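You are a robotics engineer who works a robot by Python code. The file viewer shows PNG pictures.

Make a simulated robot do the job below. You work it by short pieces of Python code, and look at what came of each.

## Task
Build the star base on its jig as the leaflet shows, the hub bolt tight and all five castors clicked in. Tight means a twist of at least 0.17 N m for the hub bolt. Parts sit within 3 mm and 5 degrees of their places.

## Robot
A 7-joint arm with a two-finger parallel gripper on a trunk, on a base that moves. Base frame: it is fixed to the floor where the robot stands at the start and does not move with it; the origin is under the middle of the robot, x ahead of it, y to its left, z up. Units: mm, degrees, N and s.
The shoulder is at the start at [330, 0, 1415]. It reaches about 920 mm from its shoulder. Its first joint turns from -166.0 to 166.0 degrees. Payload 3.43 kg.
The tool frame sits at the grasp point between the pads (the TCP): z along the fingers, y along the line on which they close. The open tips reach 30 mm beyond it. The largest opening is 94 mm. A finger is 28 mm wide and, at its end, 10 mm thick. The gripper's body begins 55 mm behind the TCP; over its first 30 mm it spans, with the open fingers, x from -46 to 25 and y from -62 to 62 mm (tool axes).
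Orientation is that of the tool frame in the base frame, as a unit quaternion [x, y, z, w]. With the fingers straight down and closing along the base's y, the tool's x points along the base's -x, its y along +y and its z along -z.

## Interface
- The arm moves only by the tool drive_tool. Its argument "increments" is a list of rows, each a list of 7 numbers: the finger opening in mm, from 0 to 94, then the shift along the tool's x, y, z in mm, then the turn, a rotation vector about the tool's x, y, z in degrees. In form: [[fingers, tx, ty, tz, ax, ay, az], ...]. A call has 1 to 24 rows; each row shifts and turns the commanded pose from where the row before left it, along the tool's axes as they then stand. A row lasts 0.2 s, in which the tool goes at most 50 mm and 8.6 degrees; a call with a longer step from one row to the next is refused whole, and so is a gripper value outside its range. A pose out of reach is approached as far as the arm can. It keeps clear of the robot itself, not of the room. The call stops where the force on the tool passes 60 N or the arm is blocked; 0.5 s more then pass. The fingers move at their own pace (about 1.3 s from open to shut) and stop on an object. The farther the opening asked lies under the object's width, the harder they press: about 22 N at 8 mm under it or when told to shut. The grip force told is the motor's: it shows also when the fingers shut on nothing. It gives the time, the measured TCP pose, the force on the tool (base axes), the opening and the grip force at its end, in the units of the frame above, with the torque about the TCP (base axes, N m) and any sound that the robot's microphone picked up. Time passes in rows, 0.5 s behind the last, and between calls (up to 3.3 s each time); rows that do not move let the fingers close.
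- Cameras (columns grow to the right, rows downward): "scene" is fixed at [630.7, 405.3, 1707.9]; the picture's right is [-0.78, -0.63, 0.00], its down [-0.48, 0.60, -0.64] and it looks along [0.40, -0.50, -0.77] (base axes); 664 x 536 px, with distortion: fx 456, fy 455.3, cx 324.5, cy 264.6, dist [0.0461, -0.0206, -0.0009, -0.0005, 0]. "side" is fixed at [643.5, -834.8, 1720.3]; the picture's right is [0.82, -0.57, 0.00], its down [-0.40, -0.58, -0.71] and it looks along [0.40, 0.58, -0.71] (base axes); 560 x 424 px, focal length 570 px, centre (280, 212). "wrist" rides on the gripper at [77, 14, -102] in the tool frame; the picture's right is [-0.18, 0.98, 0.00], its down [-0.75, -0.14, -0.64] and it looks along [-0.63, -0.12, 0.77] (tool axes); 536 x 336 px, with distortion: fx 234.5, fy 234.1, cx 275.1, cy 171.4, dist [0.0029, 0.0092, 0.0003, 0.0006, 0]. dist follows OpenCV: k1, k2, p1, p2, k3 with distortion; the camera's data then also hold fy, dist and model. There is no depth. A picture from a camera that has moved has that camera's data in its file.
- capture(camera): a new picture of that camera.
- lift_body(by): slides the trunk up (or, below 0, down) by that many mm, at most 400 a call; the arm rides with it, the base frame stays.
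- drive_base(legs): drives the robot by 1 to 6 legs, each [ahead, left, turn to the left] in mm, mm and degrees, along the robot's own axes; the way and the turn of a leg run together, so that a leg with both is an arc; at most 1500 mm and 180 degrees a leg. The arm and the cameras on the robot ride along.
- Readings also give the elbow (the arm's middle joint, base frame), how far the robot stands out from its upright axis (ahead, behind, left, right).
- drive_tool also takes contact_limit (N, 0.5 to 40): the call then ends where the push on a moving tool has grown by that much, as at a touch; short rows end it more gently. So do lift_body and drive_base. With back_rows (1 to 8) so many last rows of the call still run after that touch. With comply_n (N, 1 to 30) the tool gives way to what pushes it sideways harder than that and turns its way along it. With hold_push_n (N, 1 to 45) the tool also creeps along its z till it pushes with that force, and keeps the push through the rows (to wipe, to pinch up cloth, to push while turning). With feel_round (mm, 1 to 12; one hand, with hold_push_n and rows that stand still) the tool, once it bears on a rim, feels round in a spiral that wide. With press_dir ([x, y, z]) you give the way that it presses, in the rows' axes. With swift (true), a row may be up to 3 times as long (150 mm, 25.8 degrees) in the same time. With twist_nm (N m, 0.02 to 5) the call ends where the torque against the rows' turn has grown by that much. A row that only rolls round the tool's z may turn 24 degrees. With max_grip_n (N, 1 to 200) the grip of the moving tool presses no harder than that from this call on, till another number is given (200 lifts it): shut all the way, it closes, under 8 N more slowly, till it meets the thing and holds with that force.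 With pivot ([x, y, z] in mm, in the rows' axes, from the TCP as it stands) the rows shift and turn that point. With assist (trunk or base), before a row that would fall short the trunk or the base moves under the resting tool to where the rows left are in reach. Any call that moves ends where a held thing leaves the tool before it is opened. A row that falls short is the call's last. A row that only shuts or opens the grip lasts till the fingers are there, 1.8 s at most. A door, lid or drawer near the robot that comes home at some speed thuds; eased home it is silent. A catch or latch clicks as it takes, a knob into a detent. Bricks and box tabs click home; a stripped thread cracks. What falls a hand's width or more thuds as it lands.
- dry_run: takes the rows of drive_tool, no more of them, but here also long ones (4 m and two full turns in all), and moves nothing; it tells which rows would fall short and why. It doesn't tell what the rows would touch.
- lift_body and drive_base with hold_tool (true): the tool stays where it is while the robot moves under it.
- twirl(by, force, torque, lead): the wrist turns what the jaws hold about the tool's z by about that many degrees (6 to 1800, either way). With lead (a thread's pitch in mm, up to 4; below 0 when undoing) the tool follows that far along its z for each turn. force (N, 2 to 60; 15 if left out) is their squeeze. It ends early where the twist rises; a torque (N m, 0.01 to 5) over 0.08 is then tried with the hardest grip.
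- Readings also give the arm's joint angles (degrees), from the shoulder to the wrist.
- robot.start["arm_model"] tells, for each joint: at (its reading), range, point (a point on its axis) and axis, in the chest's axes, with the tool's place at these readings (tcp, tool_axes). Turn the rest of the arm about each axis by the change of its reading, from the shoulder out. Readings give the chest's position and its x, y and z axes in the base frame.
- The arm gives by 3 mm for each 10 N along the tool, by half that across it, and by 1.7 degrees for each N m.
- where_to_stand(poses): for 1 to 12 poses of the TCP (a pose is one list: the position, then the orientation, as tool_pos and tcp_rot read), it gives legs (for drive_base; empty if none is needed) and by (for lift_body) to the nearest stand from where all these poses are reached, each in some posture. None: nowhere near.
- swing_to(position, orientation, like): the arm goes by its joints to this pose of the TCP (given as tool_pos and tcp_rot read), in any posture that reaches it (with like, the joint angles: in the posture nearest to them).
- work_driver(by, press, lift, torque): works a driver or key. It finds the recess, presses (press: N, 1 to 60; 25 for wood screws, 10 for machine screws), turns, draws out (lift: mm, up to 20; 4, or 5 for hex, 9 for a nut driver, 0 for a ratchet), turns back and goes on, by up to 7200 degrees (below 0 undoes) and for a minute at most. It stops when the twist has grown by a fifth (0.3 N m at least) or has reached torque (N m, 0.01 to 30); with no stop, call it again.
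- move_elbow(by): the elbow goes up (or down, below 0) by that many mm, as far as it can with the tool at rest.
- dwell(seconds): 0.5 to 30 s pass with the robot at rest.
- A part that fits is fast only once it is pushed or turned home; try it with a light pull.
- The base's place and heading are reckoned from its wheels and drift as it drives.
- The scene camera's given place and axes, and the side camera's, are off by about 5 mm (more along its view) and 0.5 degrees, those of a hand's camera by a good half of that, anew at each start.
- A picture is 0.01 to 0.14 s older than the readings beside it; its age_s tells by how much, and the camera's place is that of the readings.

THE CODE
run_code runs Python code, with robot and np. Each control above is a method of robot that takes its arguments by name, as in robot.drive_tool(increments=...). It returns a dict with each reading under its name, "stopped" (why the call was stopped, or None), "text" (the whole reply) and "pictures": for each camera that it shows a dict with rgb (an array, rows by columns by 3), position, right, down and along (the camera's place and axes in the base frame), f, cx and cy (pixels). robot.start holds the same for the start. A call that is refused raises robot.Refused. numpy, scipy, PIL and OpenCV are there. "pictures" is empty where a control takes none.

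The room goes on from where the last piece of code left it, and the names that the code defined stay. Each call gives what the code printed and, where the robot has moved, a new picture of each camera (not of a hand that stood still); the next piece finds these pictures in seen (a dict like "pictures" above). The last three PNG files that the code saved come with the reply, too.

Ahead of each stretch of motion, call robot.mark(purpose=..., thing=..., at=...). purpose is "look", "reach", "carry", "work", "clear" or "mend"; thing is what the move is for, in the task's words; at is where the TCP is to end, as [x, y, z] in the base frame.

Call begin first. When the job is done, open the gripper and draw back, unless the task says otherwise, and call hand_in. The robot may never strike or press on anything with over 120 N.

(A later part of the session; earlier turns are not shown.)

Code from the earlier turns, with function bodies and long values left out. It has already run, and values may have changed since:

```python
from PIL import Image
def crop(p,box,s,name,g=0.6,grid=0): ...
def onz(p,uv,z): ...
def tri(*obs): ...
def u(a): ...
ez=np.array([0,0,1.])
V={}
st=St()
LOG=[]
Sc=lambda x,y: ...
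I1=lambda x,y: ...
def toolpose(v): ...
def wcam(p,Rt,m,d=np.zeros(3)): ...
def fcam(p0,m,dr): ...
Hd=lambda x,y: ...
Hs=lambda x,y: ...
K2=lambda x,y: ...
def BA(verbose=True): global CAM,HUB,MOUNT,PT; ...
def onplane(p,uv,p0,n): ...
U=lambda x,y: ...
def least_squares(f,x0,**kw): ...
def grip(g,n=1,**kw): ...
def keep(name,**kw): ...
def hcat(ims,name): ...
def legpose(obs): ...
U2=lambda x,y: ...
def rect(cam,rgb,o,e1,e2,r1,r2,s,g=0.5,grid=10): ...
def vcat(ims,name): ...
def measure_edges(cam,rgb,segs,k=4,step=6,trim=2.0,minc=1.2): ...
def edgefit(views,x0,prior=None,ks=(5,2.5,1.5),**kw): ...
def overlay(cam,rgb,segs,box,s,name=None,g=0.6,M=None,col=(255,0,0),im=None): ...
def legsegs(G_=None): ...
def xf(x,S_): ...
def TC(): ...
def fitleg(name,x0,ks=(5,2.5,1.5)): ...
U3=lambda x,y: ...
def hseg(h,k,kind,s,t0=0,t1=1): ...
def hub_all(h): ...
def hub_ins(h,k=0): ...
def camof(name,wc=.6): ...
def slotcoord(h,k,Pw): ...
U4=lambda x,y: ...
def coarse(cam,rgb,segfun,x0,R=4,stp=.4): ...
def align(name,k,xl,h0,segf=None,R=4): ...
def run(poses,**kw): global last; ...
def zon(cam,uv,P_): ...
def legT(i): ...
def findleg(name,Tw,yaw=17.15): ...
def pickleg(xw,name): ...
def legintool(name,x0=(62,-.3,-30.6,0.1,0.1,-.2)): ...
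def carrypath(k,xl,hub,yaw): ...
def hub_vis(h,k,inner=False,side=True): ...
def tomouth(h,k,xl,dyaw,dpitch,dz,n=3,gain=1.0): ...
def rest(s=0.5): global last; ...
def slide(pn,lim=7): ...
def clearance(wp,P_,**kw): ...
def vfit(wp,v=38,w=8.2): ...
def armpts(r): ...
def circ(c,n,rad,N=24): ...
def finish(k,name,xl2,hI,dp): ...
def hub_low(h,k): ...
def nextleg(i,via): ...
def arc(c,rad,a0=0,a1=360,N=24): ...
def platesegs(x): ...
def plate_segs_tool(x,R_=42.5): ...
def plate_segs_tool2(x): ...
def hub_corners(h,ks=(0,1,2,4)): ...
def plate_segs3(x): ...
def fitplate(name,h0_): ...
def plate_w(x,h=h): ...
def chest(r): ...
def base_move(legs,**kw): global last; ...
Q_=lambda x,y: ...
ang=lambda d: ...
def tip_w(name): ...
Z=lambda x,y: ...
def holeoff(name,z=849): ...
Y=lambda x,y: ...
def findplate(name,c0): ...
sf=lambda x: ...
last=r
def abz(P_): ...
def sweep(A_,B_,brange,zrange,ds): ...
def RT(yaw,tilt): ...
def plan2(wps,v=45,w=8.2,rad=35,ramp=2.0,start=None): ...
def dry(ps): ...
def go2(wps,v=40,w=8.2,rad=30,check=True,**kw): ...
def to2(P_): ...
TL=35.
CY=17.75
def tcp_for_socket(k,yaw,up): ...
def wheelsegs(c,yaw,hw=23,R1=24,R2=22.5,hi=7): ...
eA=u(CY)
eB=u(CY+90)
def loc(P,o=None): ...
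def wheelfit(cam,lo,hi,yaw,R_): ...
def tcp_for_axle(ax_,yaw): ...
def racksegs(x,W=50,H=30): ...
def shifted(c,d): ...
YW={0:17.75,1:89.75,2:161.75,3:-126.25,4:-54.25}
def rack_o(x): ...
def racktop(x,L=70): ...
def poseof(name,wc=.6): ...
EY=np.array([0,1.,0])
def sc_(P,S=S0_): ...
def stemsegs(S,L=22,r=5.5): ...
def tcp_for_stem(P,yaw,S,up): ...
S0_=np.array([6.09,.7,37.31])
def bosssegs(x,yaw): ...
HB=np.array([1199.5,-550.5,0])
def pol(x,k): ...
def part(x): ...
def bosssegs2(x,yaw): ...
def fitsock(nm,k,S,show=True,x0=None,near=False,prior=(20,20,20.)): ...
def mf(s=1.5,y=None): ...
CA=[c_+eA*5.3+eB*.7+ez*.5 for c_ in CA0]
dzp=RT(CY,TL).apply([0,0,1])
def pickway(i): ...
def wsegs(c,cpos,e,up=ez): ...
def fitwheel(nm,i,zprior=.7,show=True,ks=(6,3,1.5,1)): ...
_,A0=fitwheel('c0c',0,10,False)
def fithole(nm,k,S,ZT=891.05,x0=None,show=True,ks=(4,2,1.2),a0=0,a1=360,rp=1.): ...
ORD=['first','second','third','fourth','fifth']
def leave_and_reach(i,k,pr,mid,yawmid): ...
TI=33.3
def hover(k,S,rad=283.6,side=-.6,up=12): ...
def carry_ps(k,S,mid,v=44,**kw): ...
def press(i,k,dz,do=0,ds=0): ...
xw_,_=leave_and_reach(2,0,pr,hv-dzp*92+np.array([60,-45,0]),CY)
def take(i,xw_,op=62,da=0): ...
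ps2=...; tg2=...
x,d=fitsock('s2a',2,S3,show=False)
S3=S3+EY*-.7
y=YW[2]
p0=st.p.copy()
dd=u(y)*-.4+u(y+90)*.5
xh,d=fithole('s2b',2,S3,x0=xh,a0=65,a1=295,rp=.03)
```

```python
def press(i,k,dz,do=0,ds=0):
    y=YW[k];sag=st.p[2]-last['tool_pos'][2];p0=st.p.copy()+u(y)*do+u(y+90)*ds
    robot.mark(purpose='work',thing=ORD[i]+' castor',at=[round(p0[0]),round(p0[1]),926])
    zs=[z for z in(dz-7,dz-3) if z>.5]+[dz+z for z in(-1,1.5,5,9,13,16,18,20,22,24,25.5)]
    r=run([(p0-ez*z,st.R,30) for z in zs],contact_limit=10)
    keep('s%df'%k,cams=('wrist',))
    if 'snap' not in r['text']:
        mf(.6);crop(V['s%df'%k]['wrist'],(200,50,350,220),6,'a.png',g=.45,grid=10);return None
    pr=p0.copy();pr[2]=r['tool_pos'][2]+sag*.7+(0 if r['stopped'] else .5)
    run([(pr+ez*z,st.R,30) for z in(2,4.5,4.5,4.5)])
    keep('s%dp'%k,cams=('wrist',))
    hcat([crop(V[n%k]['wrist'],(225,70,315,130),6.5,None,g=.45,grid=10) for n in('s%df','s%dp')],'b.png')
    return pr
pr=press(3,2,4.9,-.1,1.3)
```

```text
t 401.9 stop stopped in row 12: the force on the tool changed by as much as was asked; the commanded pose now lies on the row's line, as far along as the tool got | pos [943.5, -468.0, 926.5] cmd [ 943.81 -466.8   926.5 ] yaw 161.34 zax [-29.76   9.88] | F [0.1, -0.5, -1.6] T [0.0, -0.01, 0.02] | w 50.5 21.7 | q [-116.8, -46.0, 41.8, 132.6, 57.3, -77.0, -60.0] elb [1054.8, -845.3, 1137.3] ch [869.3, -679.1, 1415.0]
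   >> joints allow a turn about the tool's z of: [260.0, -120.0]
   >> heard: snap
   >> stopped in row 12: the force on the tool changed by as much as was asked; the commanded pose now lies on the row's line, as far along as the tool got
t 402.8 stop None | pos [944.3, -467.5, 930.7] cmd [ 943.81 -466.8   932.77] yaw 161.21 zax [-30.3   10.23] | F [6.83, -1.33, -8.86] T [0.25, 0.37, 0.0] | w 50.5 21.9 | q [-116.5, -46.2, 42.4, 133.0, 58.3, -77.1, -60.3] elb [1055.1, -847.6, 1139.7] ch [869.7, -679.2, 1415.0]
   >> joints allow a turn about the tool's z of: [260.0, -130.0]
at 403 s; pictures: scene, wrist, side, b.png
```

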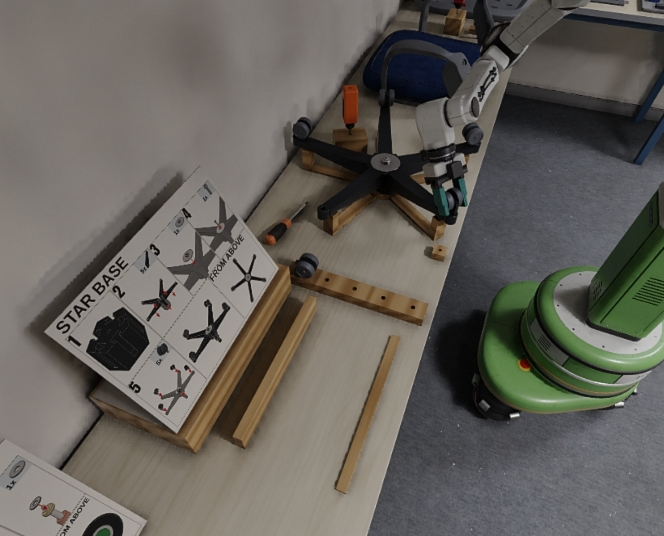

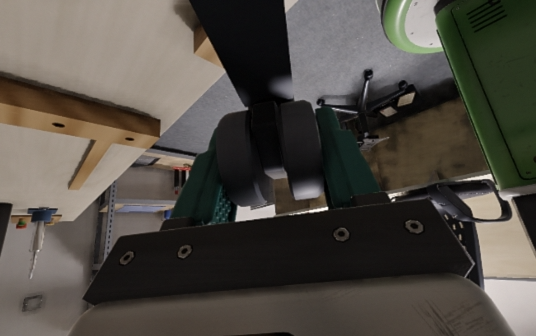

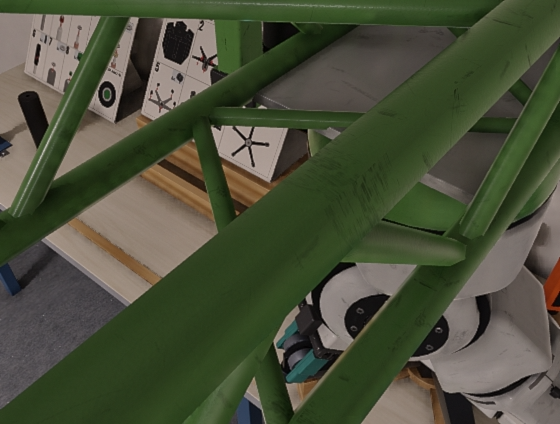

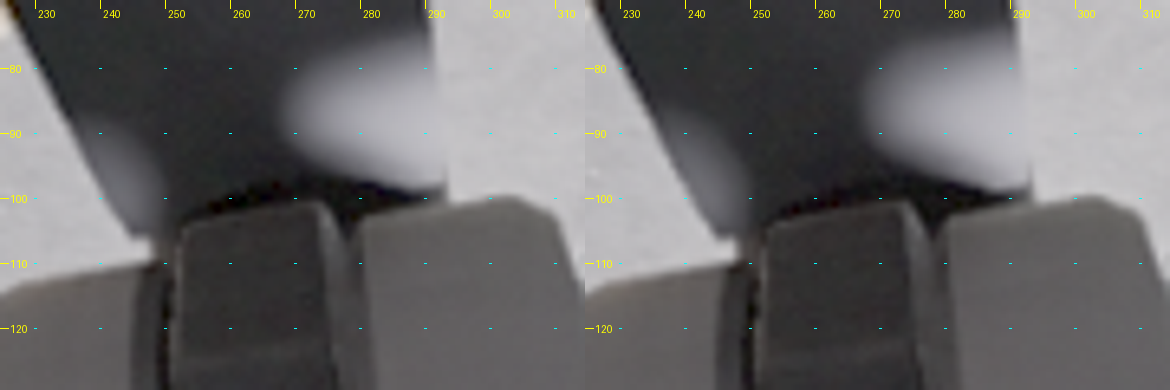

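```python
pr[2]=926.5;dz=st.R.apply([0,0,1])
robot.mark(purpose='clear',thing='fourth castor',at=(pr-dz*60).round(0).tolist())
run([((st.p+pr)/2,st.R,30),(pr,st.R,30),(pr,st.R,66)])
g,hv=pickway(4);g=g-eA*4.5+ez*2.2;hv=hv-eA*4.5+ez*2.2
mid=hv-dzp*80+np.array([-5,-50,0])
back=[(pr-dz*s_,st.R,66) for s_ in(12,38,68)]
wps=[(pr-dz*92+np.array([5,35,0]),YW[2]-15,TL,66),(mid,CY+22,TL,62),(hv,CY,TL,60)]
ps=back+plan2(wps,44,8.4,45,ramp=1.5,start=[*back[-1][0],YW[2],st.tilt,66])
print(len(ps),dry(ps+[(g,ps[-1][1],60)]));print(np.array([p[0] for p in ps]).round(0))
```

```text
t 403.9 stop None | pos [942.6, -466.0, 927.7] cmd [ 943.81 -466.8   926.5 ] yaw 161.73 zax [-29.87   9.32] | F [0.2, 0.1, -1.0] T [0.03, -0.03, 0.01] | w 65.6 0.2 | q [-117.2, -45.7, 42.1, 132.6, 57.3, -77.5, -60.0] elb [1057.2, -839.6, 1138.9] ch [869.1, -679.1, 1415.2]
   >> joints allow a turn about the tool's z of: [260.0, -130.0]
22 every row is in reach
[[ 950. -469.  937.]
 [ 964. -473.  958.]
 [ 979. -478.  983.]
 [ 983. -471.  988.]
 [ 992. -455.  997.]
 [ 998. -437.  999.]
 [1003. -418.  998.]
 [1008. -400.  996.]
 [1012. -381.  993.]
 [1016. -362.  989.]
 [1020. -343.  986.]
 [1025. -325.  983.]
 [1029. -306.  980.]
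 [1033. -287.  977.]
 [1037. -268.  974.]
 [1042. -250.  971.]
 [1046. -231.  968.]
 [1052. -211.  961.]
 [1062. -191.  950.]
 [1076. -169.  932.]
 [1094. -145.  908.]
 [1102. -135.  897.]]
at 404 s; pictures: scene, wrist, side
```

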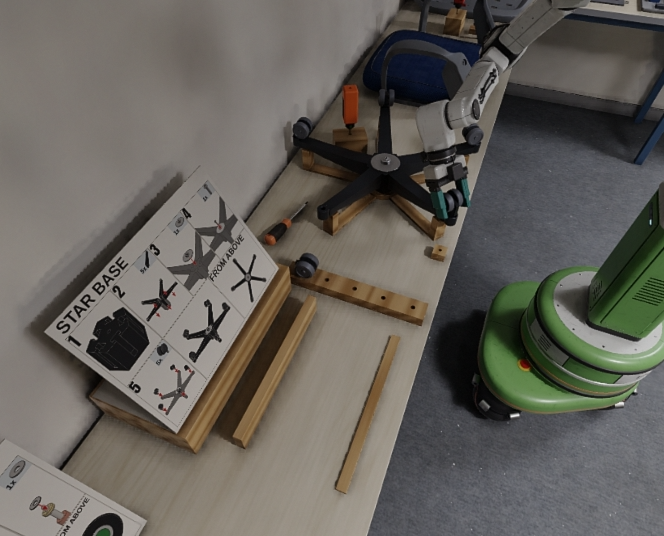

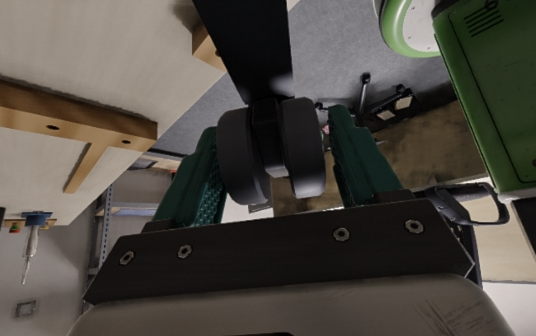

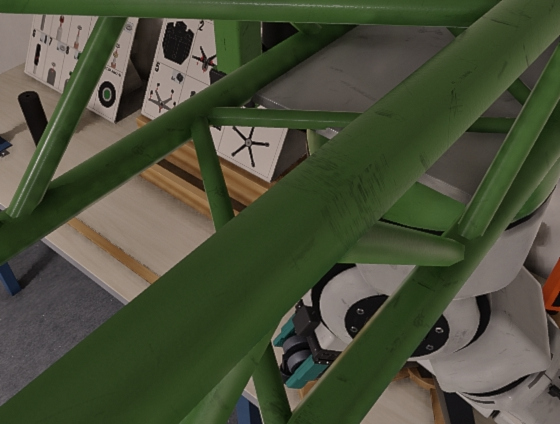

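```python
robot.mark(purpose='reach',thing='fifth castor',at=g.round(0).tolist())
r=run(ps);st.yaw,st.tilt=CY,TL
keep('c4h',cams=('wrist','scene'));xw_,_=fitwheel('c4h',4,10)
crop(V['c4h']['wrist'],(280,30,400,200),6,'b.png',g=.6,grid=10)
```

```text
t 408.9 stop None | pos [1103.3, -136.5, 896.4] cmd [1101.69 -134.93  897.31] yaw 17.93 zax [31.57  9.57] | F [0.9, 0.2, 0.7] T [-0.02, -0.02, -0.01] | w 59.6 0.0 | q [-87.7, 31.8, 41.9, 56.2, -52.1, -62.4, 62.4] elb [841.5, -461.1, 1117.8] ch [869.9, -679.2, 1415.4]
   >> joints allow a turn about the tool's z of: [110.0, -240.0]
c4h axle offset [-0.99 -0.71  0.21] res 0.14 [0.18 0.04 0.12] in tool (out,y,down) [33.99  0.25 56.71]
at 409 s; pictures: scene, wrist, side, a.png, b.png
```

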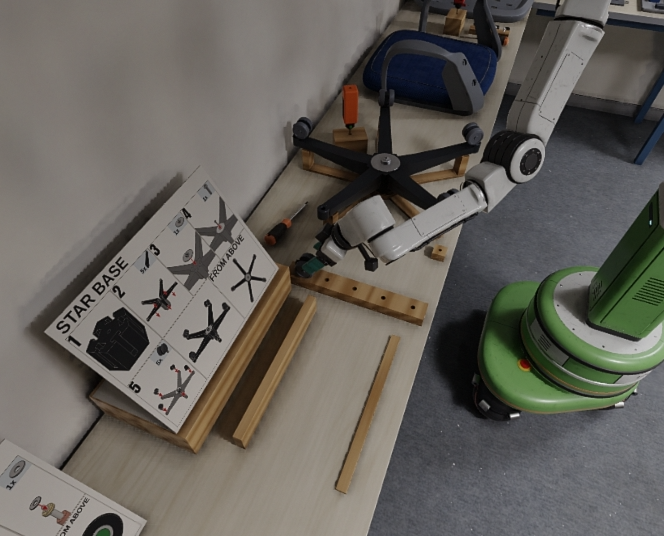

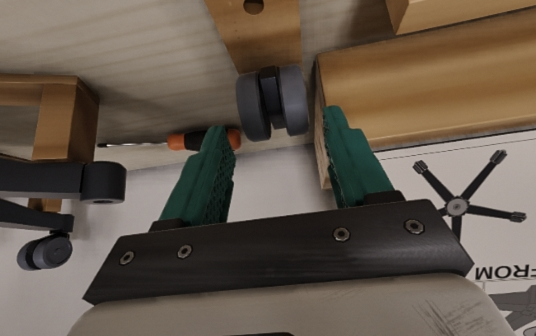

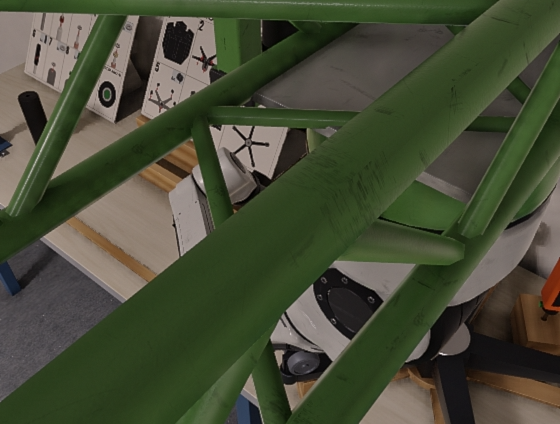

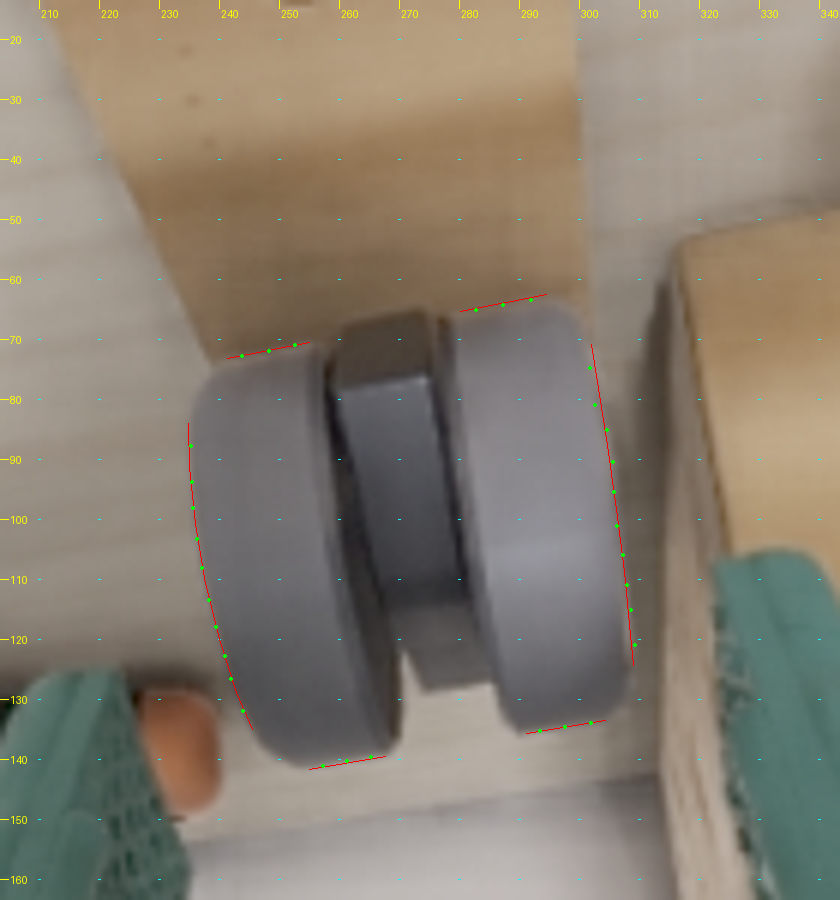

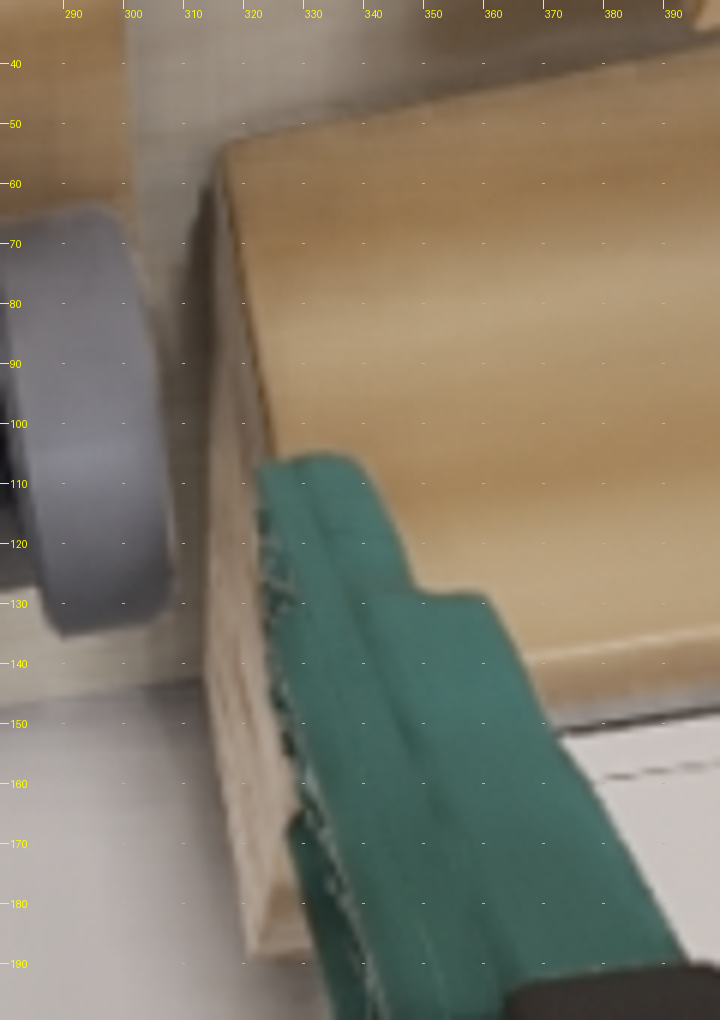

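```python
c4=camof('c4h');ax4=CA[4]+eA*xw_[0]+eB*xw_[1]+ez*xw_[2]
for tz in(778.5,779.2,780): print(loc(onz(c4,np.array([316.3,53.5]),tz),ax4),loc(onz(c4,np.array([380,40.5]),tz),ax4))
X,e=tri((c4,np.array([316.3,53.5])),(camof('c3h'),np.array([315.8,102.])));print(loc(X,ax4),e)
js_,_=armpts(last);print(js_.round(0))
```

```text
[ 29.8  41.  778.5] [ 30.1  96.9 778.5]
[ 29.   40.9 779.2] [ 29.2  96.5 779.2]
[ 28.   40.8 780. ] [ 28.3  96.1 780. ]
[ 13.4  39.  792.4] [[0.4, -0.0], [-0.3, 0.0]]
[[ 870. -679. 1516.]
 [ 870. -679. 1416.]
 [ 855. -622. 1321.]
 [ 841. -461. 1115.]
 [ 862. -363. 1065.]
 [ 992. -170. 1065.]
 [1030. -158. 1008.]]
at 409 s; pictures: none, as the robot has not moved
```

```python
S4=take(4,xw_+[0,0,.8],op=57,da=-5.5)
tg=hover(1,S4)
ps,tg=carry_ps(1,S4,[(st.p+np.array([5,-35,122]),CY+22,TL,30),(tg+np.array([-20,28,18]),YW[1]-14,TI,30)],side=0)
print(len(ps),dry(ps));print(np.array([p[0] for p in ps]).round(0))
```

```text
t 411.0 stop None | pos [1133.3, -125.8, 845.0] cmd [1133.7  -125.64  845.47] yaw 17.37 zax [31.26  9.75] | F [0.3, -0.2, 0.3] T [0.0, 0.01, 0.01] | w 50.6 21.5 | q [-76.2, 36.2, 37.0, 36.1, -58.3, -51.0, 71.3] elb [880.4, -434.7, 1135.2] ch [869.9, -679.2, 1415.4]
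   >> joints allow a turn about the tool's z of: [100.0, -250.0]
c4c axle offset [ 1.12 -0.99  1.13] res 0.11 [0.09 0.03 0.05] in tool (out,y,down) [3.32 0.05 4.31]
15 every row is in reach
[[1134. -126.  849.]
 [1134. -126.  859.]
 [1134. -126.  875.]
 [1134. -126.  897.]
 [1134. -131.  908.]
 [1136. -143.  932.]
 [1140. -159.  953.]
 [1147. -178.  966.]
 [1155. -200.  972.]
 [1165. -223.  975.]
 [1176. -245.  976.]
 [1186. -266.  974.]
 [1197. -282.  967.]
 [1201. -289.  964.]
 [1201. -289.  961.]]
at 411 s; pictures: scene, wrist, side, a.png
```

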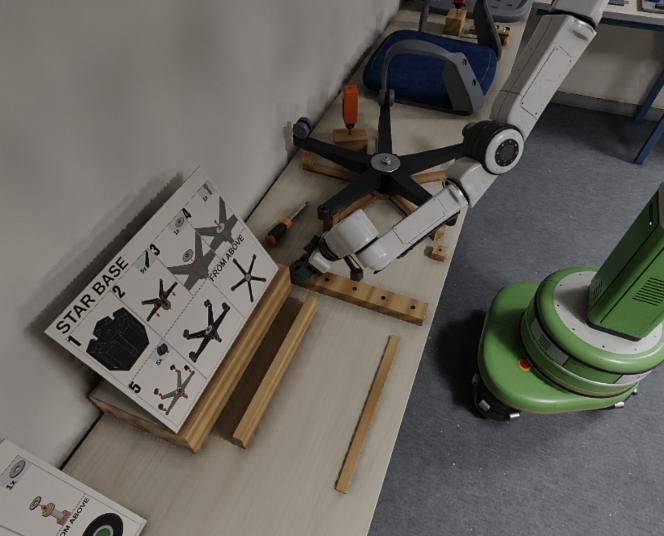

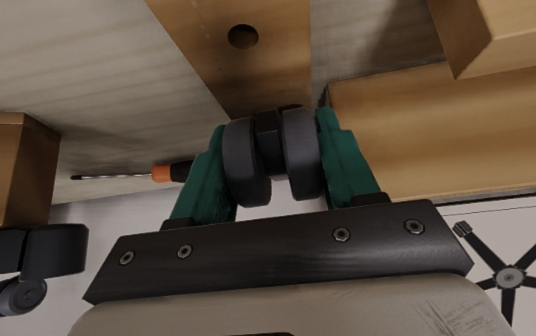

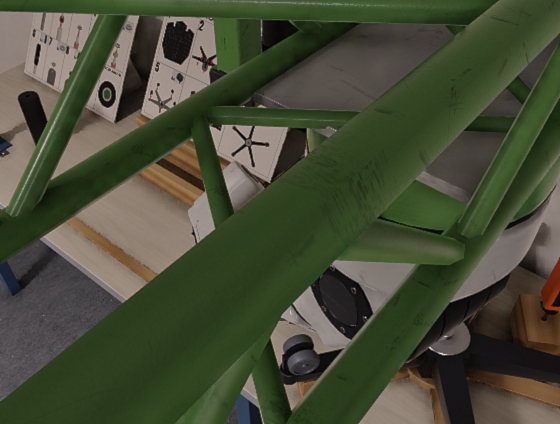

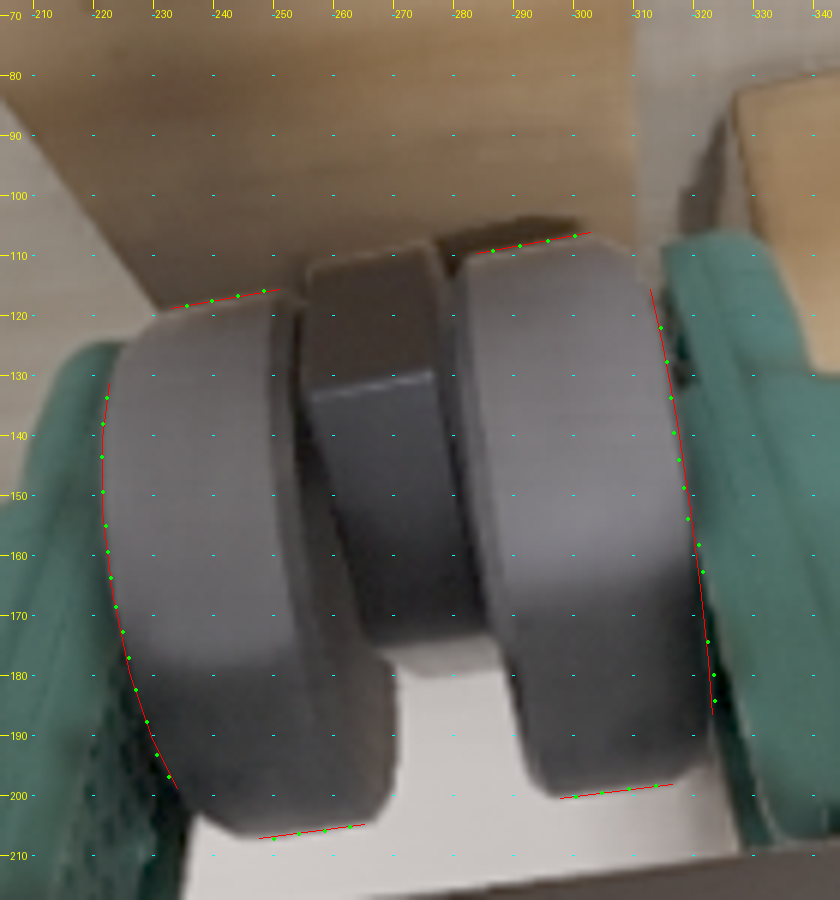

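```python
robot.mark(purpose='carry',thing='fifth castor',at=(tg-ez*33).round(0).tolist())
r=run(ps);st.yaw,st.tilt=YW[1],TI
keep('s1a',cams=('wrist','scene'));x,d=fitsock('s1a',1,S4,show=False);xh,d=fithole('s1a',1,S4,rp=.05,x0=[283.5,pol(x,1)[1],7.])
```

```text
t 414.5 stop None | pos [1199.6, -290.4, 962.2] cmd [1201.18 -288.69  960.95] yaw 89.84 zax [ 0.12 31.59] | F [0.6, -0.3, -0.8] T [0.0, 0.0, -0.05] | w 50.6 22.3 | q [-69.5, 15.7, 45.8, 102.2, 14.0, -91.2, -47.8] elb [905.4, -558.7, 1062.8] ch [870.0, -679.2, 1415.4]
   >> joints allow a turn about the tool's z of: [290.0, -130.0]
socket [278.23  -1.69 892.71] res 0.11 | socket-tip: out -4.93 side -2.09 z -10.54
s1a hole [281.36  -1.51   7.01] res 0.19 | hole-tip: out -1.08 side -2.63 z -12.45
at 414 s; pictures: scene, wrist, side, a.png
```

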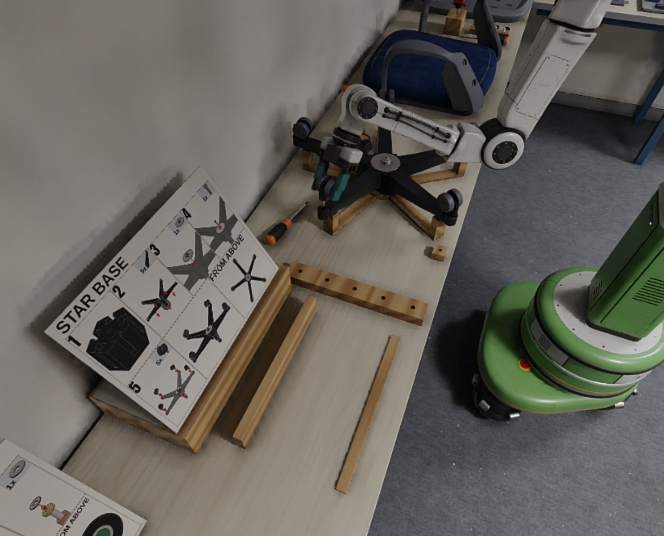

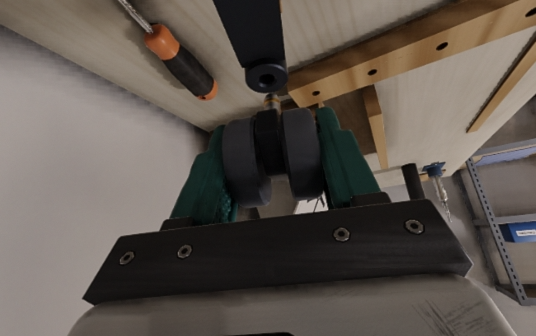

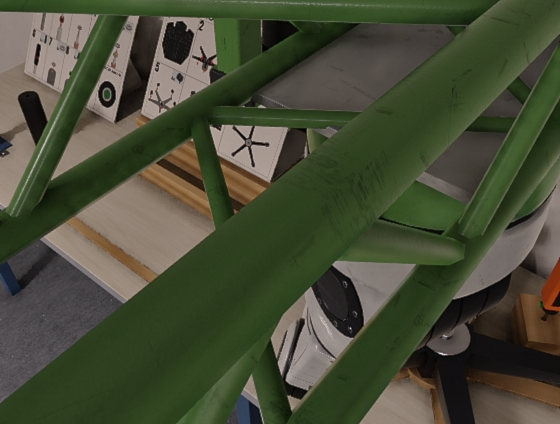

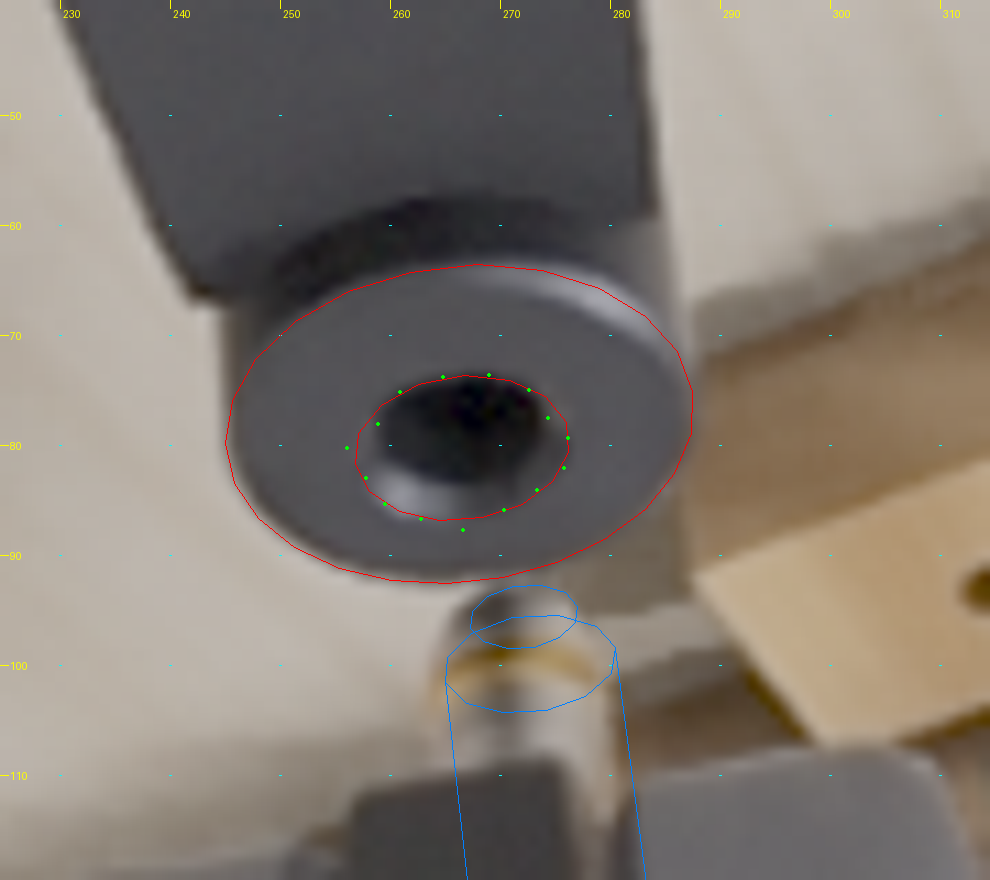

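```python
js_,_=armpts(last);print(js_.round(0))
cz=HB+u(YW[2])*262+ez*922
dm=min(np.linalg.norm(js_[i]+t*(js_[i+1]-js_[i])-cz) for i in(2,3,4) for t in np.linspace(0,1,21));print('arm centre line to the castor axle',dm)
assert dm>140
S4=S4+EY*-.5
y=YW[1];p0=st.p.copy();dd=u(y)*-1.4+u(y+90)*-1.5
run([(p0+dd*.7-ez*4,st.R,30),(p0+dd-ez*7,st.R,30),(p0+dd-ez*7,st.R,30)])
keep('s1b',cams=('wrist',));x,d=fitsock('s1b',1,S4,show=False,x0=x,near=True);xh,d=fithole('s1b',1,S4,x0=xh,a0=65,a1=295,rp=.03,ks=(1.5,1))
```

```text
[[ 870. -679. 1516.]
 [ 870. -679. 1416.]
 [ 872. -649. 1308.]
 [ 906. -556. 1066.]
 [ 991. -484. 1073.]
 [1200. -402. 1133.]
 [1200. -363. 1075.]]
arm centre line to the castor axle 153.66310740137587
t 415.7 stop None | pos [1200.2, -291.1, 954.8] cmd [1202.68 -290.09  953.95] yaw 89.72 zax [ 0.07 31.51] | F [0.7, -0.7, -1.0] T [0.0, 0.0, 0.02] | w 50.6 21.9 | q [-69.2, 15.4, 45.8, 101.3, 14.3, -90.2, -48.2] elb [902.6, -557.0, 1064.0] ch [869.9, -679.3, 1415.4]
   >> joints allow a turn about the tool's z of: [290.0, -130.0]
socket [280.02  -1.47 891.45] res 0.09 | socket-tip: out -1.95 side -0.34 z -4.95
s1b hole [282.31  -0.64   7.01] res 0.20 | hole-tip: out 0.80 side -0.91 z -5.83
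at 416 s; pictures: scene, wrist, side, a.png
```

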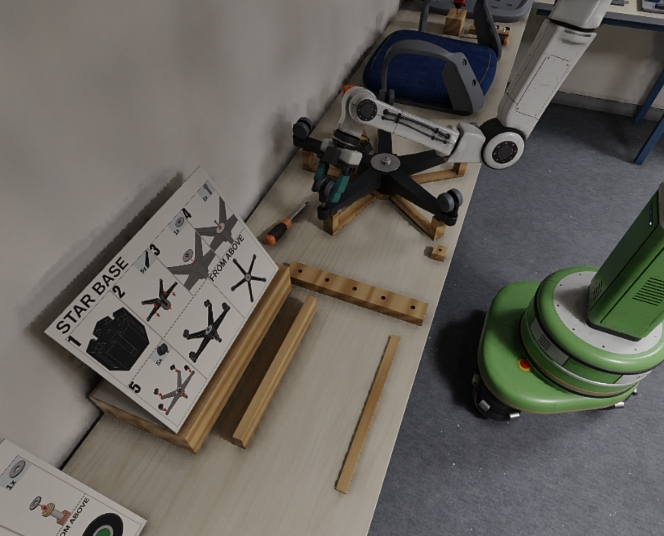

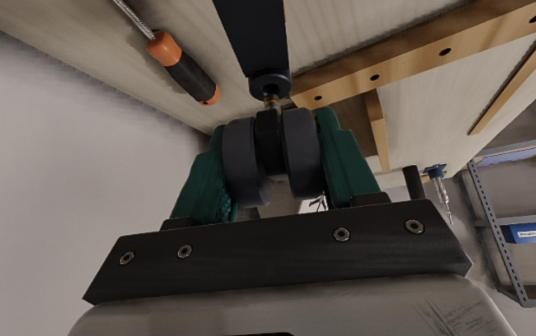

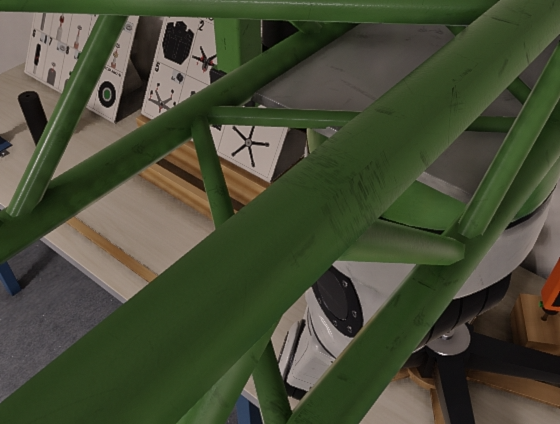

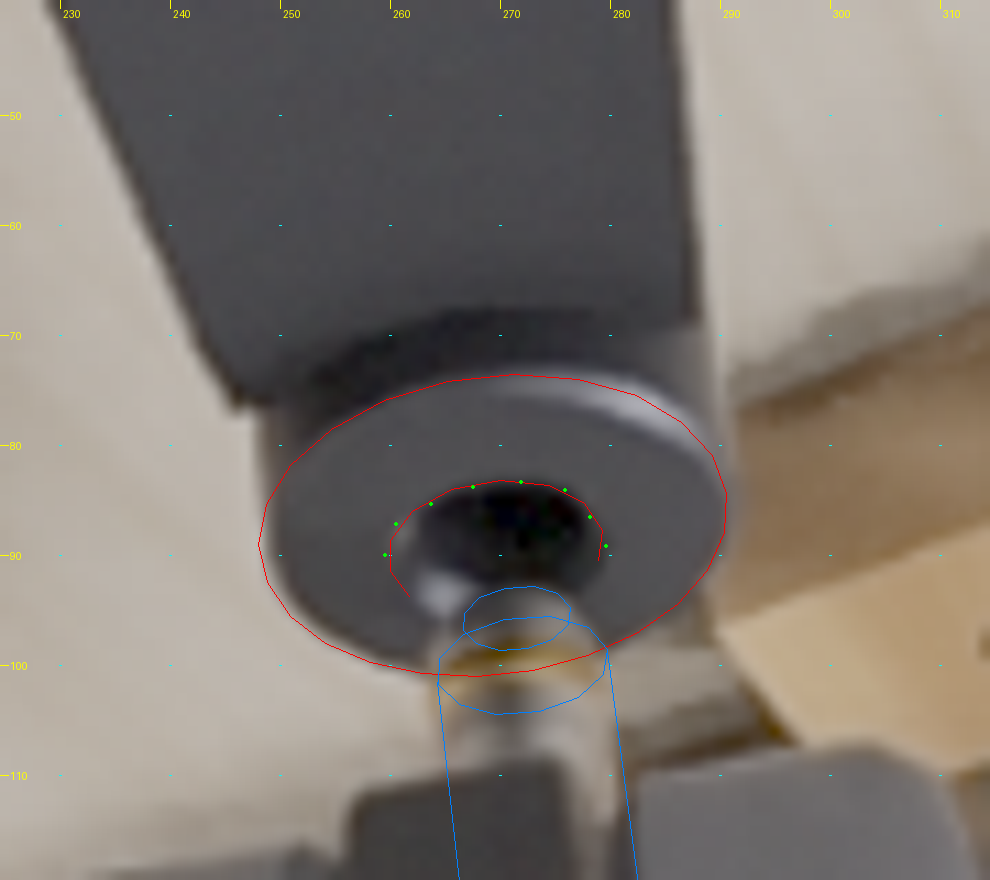

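```python
pr=press(4,1,5.8,.4,-.4)
```

```text
t 418.6 stop None | pos [1203.1, -290.1, 926.8] cmd [1203.08 -289.7   922.65] yaw 89.56 zax [ 0.19 31.44] | F [-1.4, -1.4, 8.1] T [0.08, 0.25, -0.01] | w 50.6 21.6 | q [-68.6, 14.6, 45.4, 97.2, 15.1, -85.9, -49.2] elb [905.4, -563.6, 1061.2] ch [869.6, -679.5, 1415.6]
   >> joints allow a turn about the tool's z of: [300.0, -130.0]
   >> heard: snap
t 419.5 stop None | pos [1201.8, -291.4, 931.5] cmd [1203.08 -289.7   931.21] yaw 89.74 zax [ 0.4  31.66] | F [0.48, -4.1, -6.02] T [0.37, -0.02, 0.01] | w 50.6 22.2 | q [-68.9, 14.1, 45.3, 98.1, 15.2, -86.0, -48.8] elb [905.1, -566.1, 1060.2] ch [870.1, -679.4, 1415.3]
   >> joints allow a turn about the tool's z of: [300.0, -130.0]
at 419 s; pictures: scene, wrist, side, b.png
```

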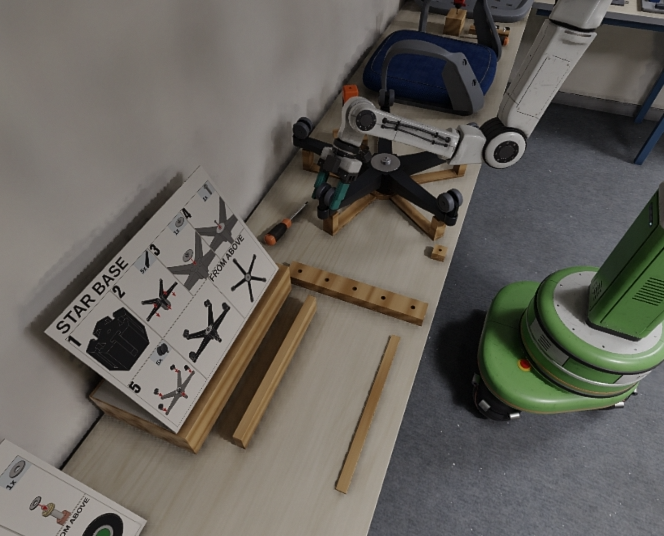

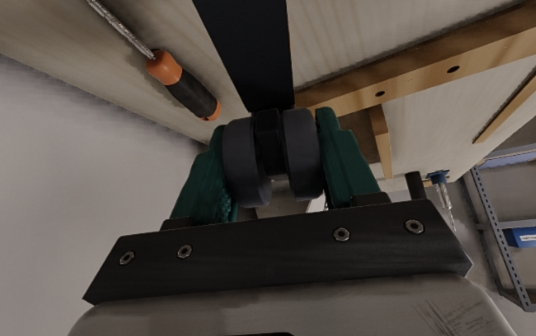

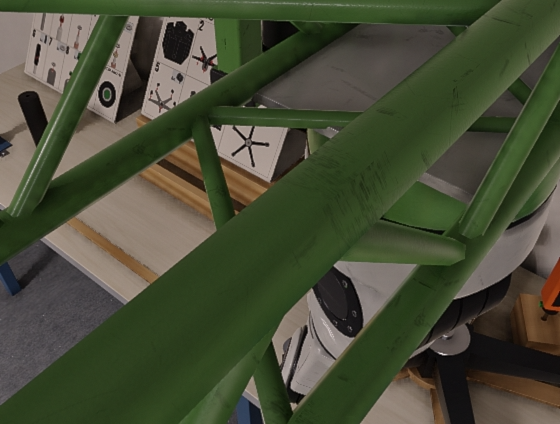

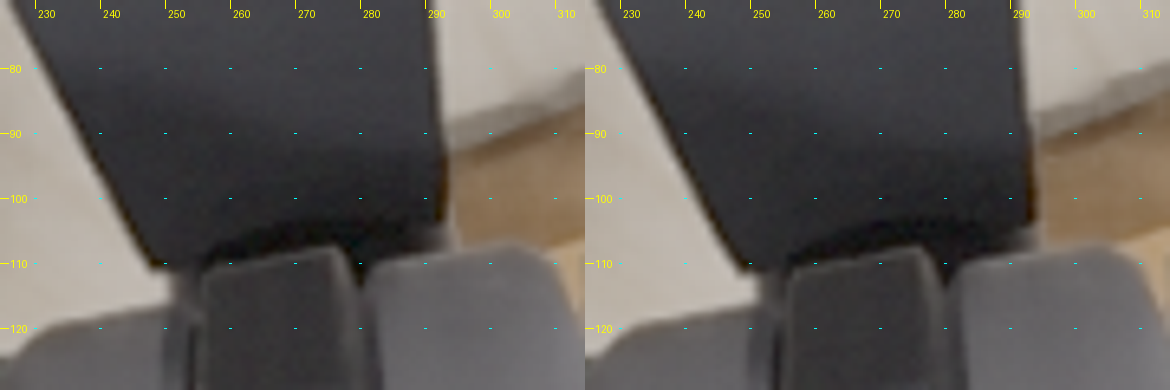

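```python
dz=st.R.apply([0,0,1]);end=np.array([1100,-340,1150.])
robot.mark(purpose='clear',thing='star base',at=end.tolist())
run([((st.p+pr)/2,st.R,30),(pr,st.R,30),(pr,st.R,70)])
assert last['gripper_width']>64
back=[(pr-dz*s_,st.R,70) for s_ in(12,38,68)]
ps=back+plan2([(pr-dz*110,YW[1],TI,80),(end,YW[1],TI,90)],44,8.4,45,ramp=1.5,start=[*back[-1][0],YW[1],TI,70])
t_=dry(ps);print(len(ps),t_);assert t_.startswith('every')
run(ps)
keep('end',n=6)
box=(270,60,500,270)
vcat([hcat([crop(V[n]['scene'],box,3.2,None,g=.55,grid=20) for n in('c0l','end')],None)],'a.png') if False else hcat([crop(V[n]['scene'],box,3.2,None,g=.55,grid=20) for n in('c0l','end')],'a.png')
a_=V['end']['scene']['rgb'].astype(float);b_=V['c0l']['scene']['rgb'].astype(float);b_*=np.median(a_/(b_+1))
Image.fromarray(np.clip(128+3*(a_-b_),0,255).astype(np.uint8)).resize((1328,1072)).save('b.png')
```

```text
t 420.7 stop None | pos [1200.6, -288.6, 927.7] cmd [1203.08 -289.7   926.71] yaw 89.86 zax [ 0.46 31.44] | F [0.5, 0.2, -0.4] T [-0.04, -0.01, 0.01] | w 69.7 0.1 | q [-68.9, 14.3, 45.0, 97.7, 14.9, -85.8, -48.7] elb [905.4, -561.9, 1061.8] ch [869.9, -679.2, 1415.4]
   >> joints allow a turn about the tool's z of: [300.0, -130.0]
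9 every row is in reach
t 424.1 stop None | pos [1100.0, -338.4, 1151.5] cmd [1100. -340. 1150.] yaw 89.89 zax [ 0.54 31.38] | F [0.3, 0.0, -0.4] T [0.02, 0.0, 0.03] | w 88.7 0.1 | q [14.4, 16.3, -58.4, 142.2, 30.8, -115.0, -4.4] elb [990.5, -644.1, 1062.4] ch [869.9, -679.2, 1414.9]
   >> joints allow a turn about the tool's z of: [170.0, -280.0]
at 424 s; pictures: scene, wrist, side, a.png, b.png
```

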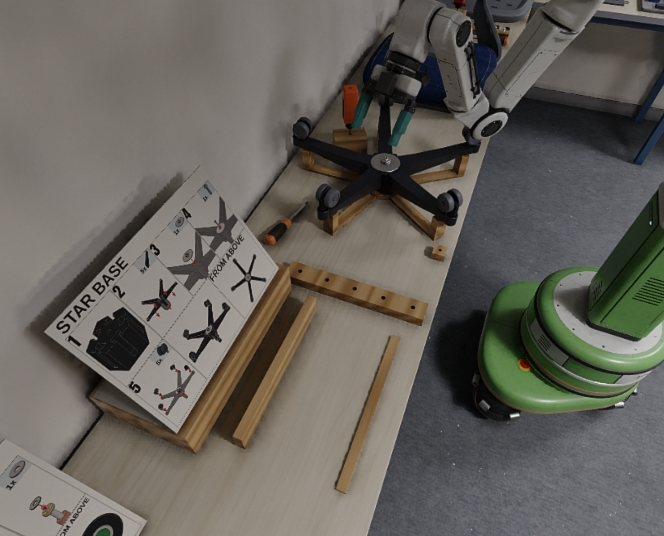

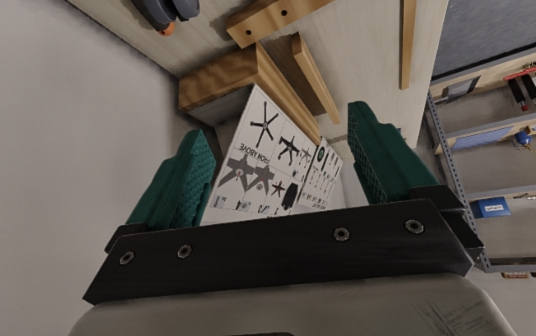

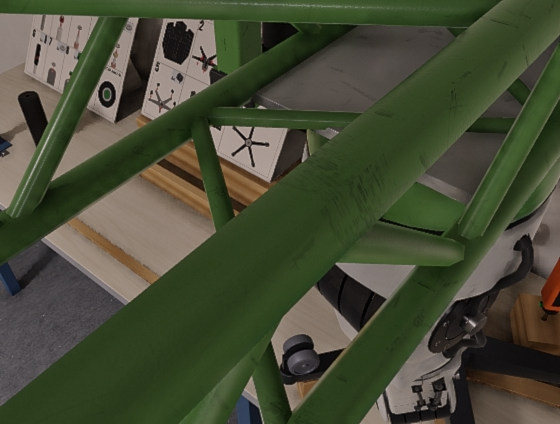

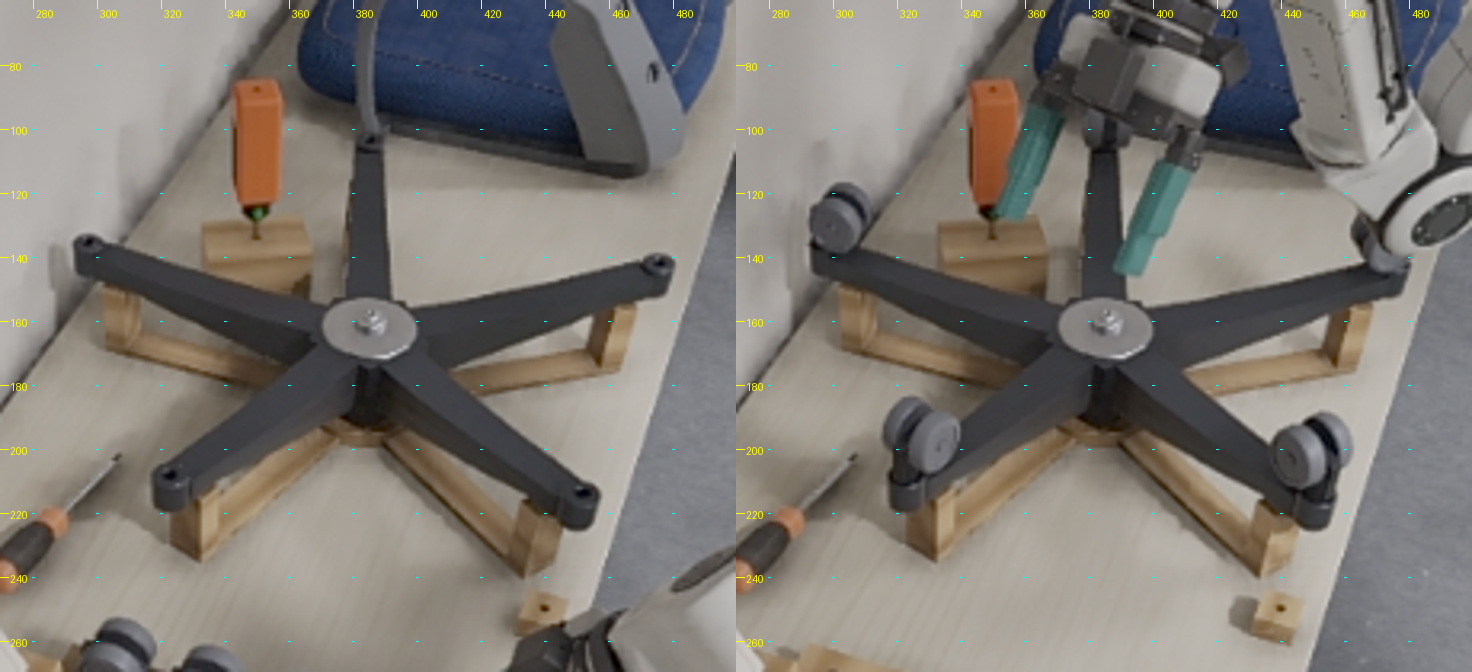

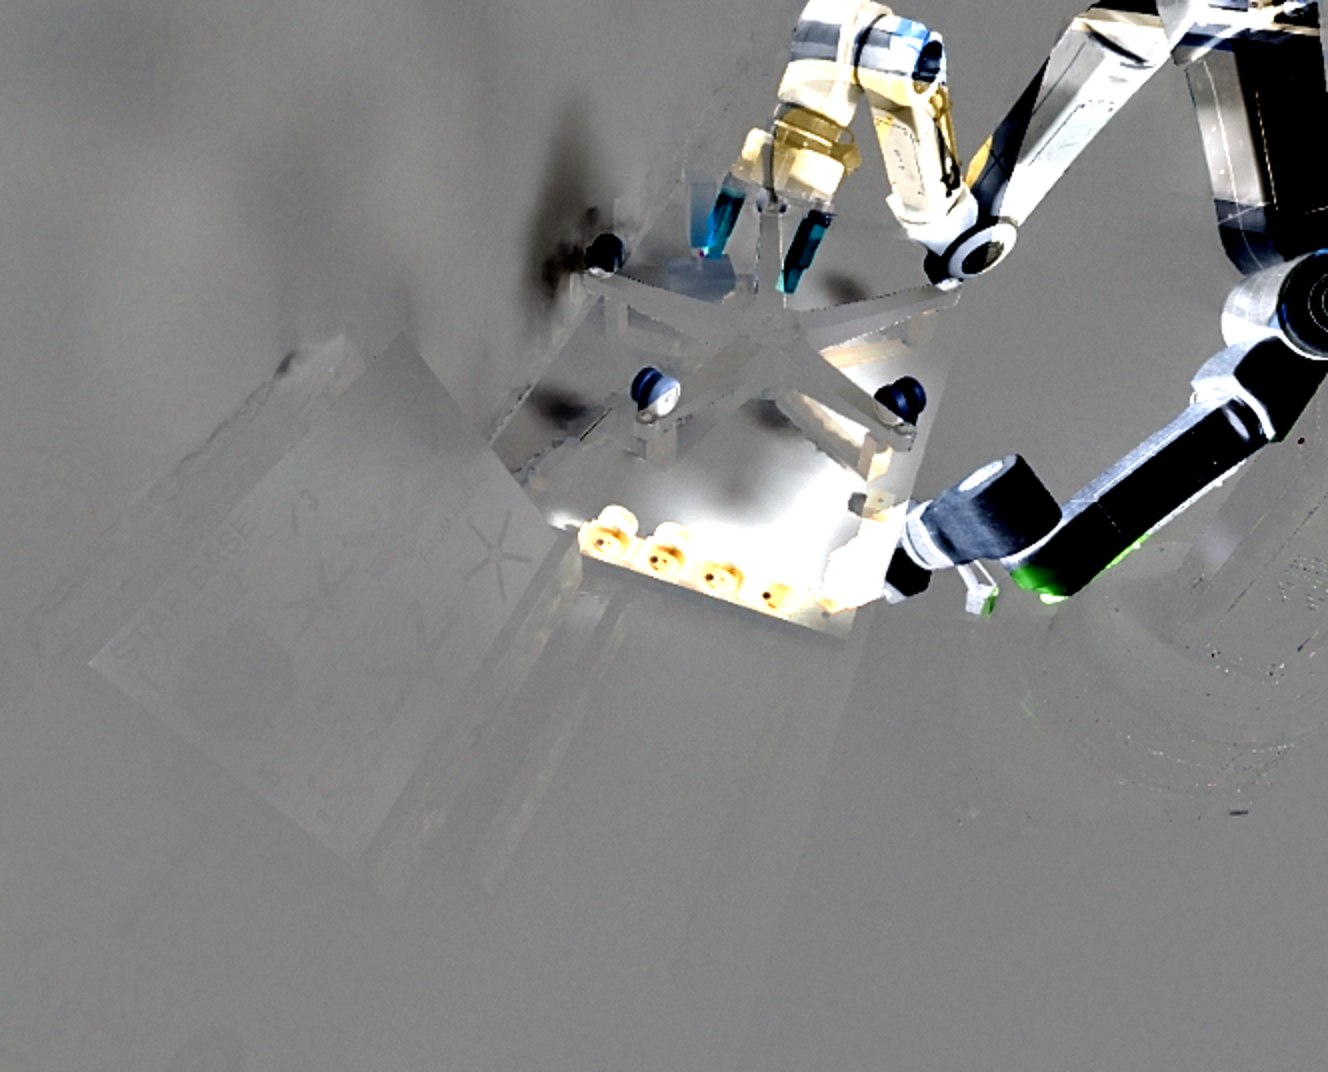

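```python
s0=robot.start['pictures']['scene']['rgb'].astype(float)
box=(250,0,540,280)
hcat([crop(s0,box,2.5,None,g=.6),crop(V['s1a']['scene'],box,2.5,None,g=.6)],'a.png')
a_=V['s1a']['scene']['rgb'].astype(float);b_=s0*np.median(a_/(s0+1))
Image.fromarray(np.clip(128+3*(a_-b_),0,255).astype(np.uint8)).crop(box).resize((1015,980)).save('b.png')
print([(r_['t'],l) for _,_,r_ in LOG for l in r_['text'].split('\n') if 'heard' in l])
js_,_=armpts(last);print(js_.round(0))
```

```text
[(343.0, 'heard: snap'), (365.2, 'heard: snap'), (383.6, 'heard: snap'), (401.9, 'heard: snap'), (418.6, 'heard: snap')]
[[ 870. -679. 1515.]
 [ 870. -679. 1415.]
 [ 901. -678. 1308.]
 [ 992. -643. 1065.]
 [1019. -562. 1136.]
 [1099. -449. 1324.]
 [1100. -411. 1265.]]
at 424 s; pictures: a.png, b.png
```

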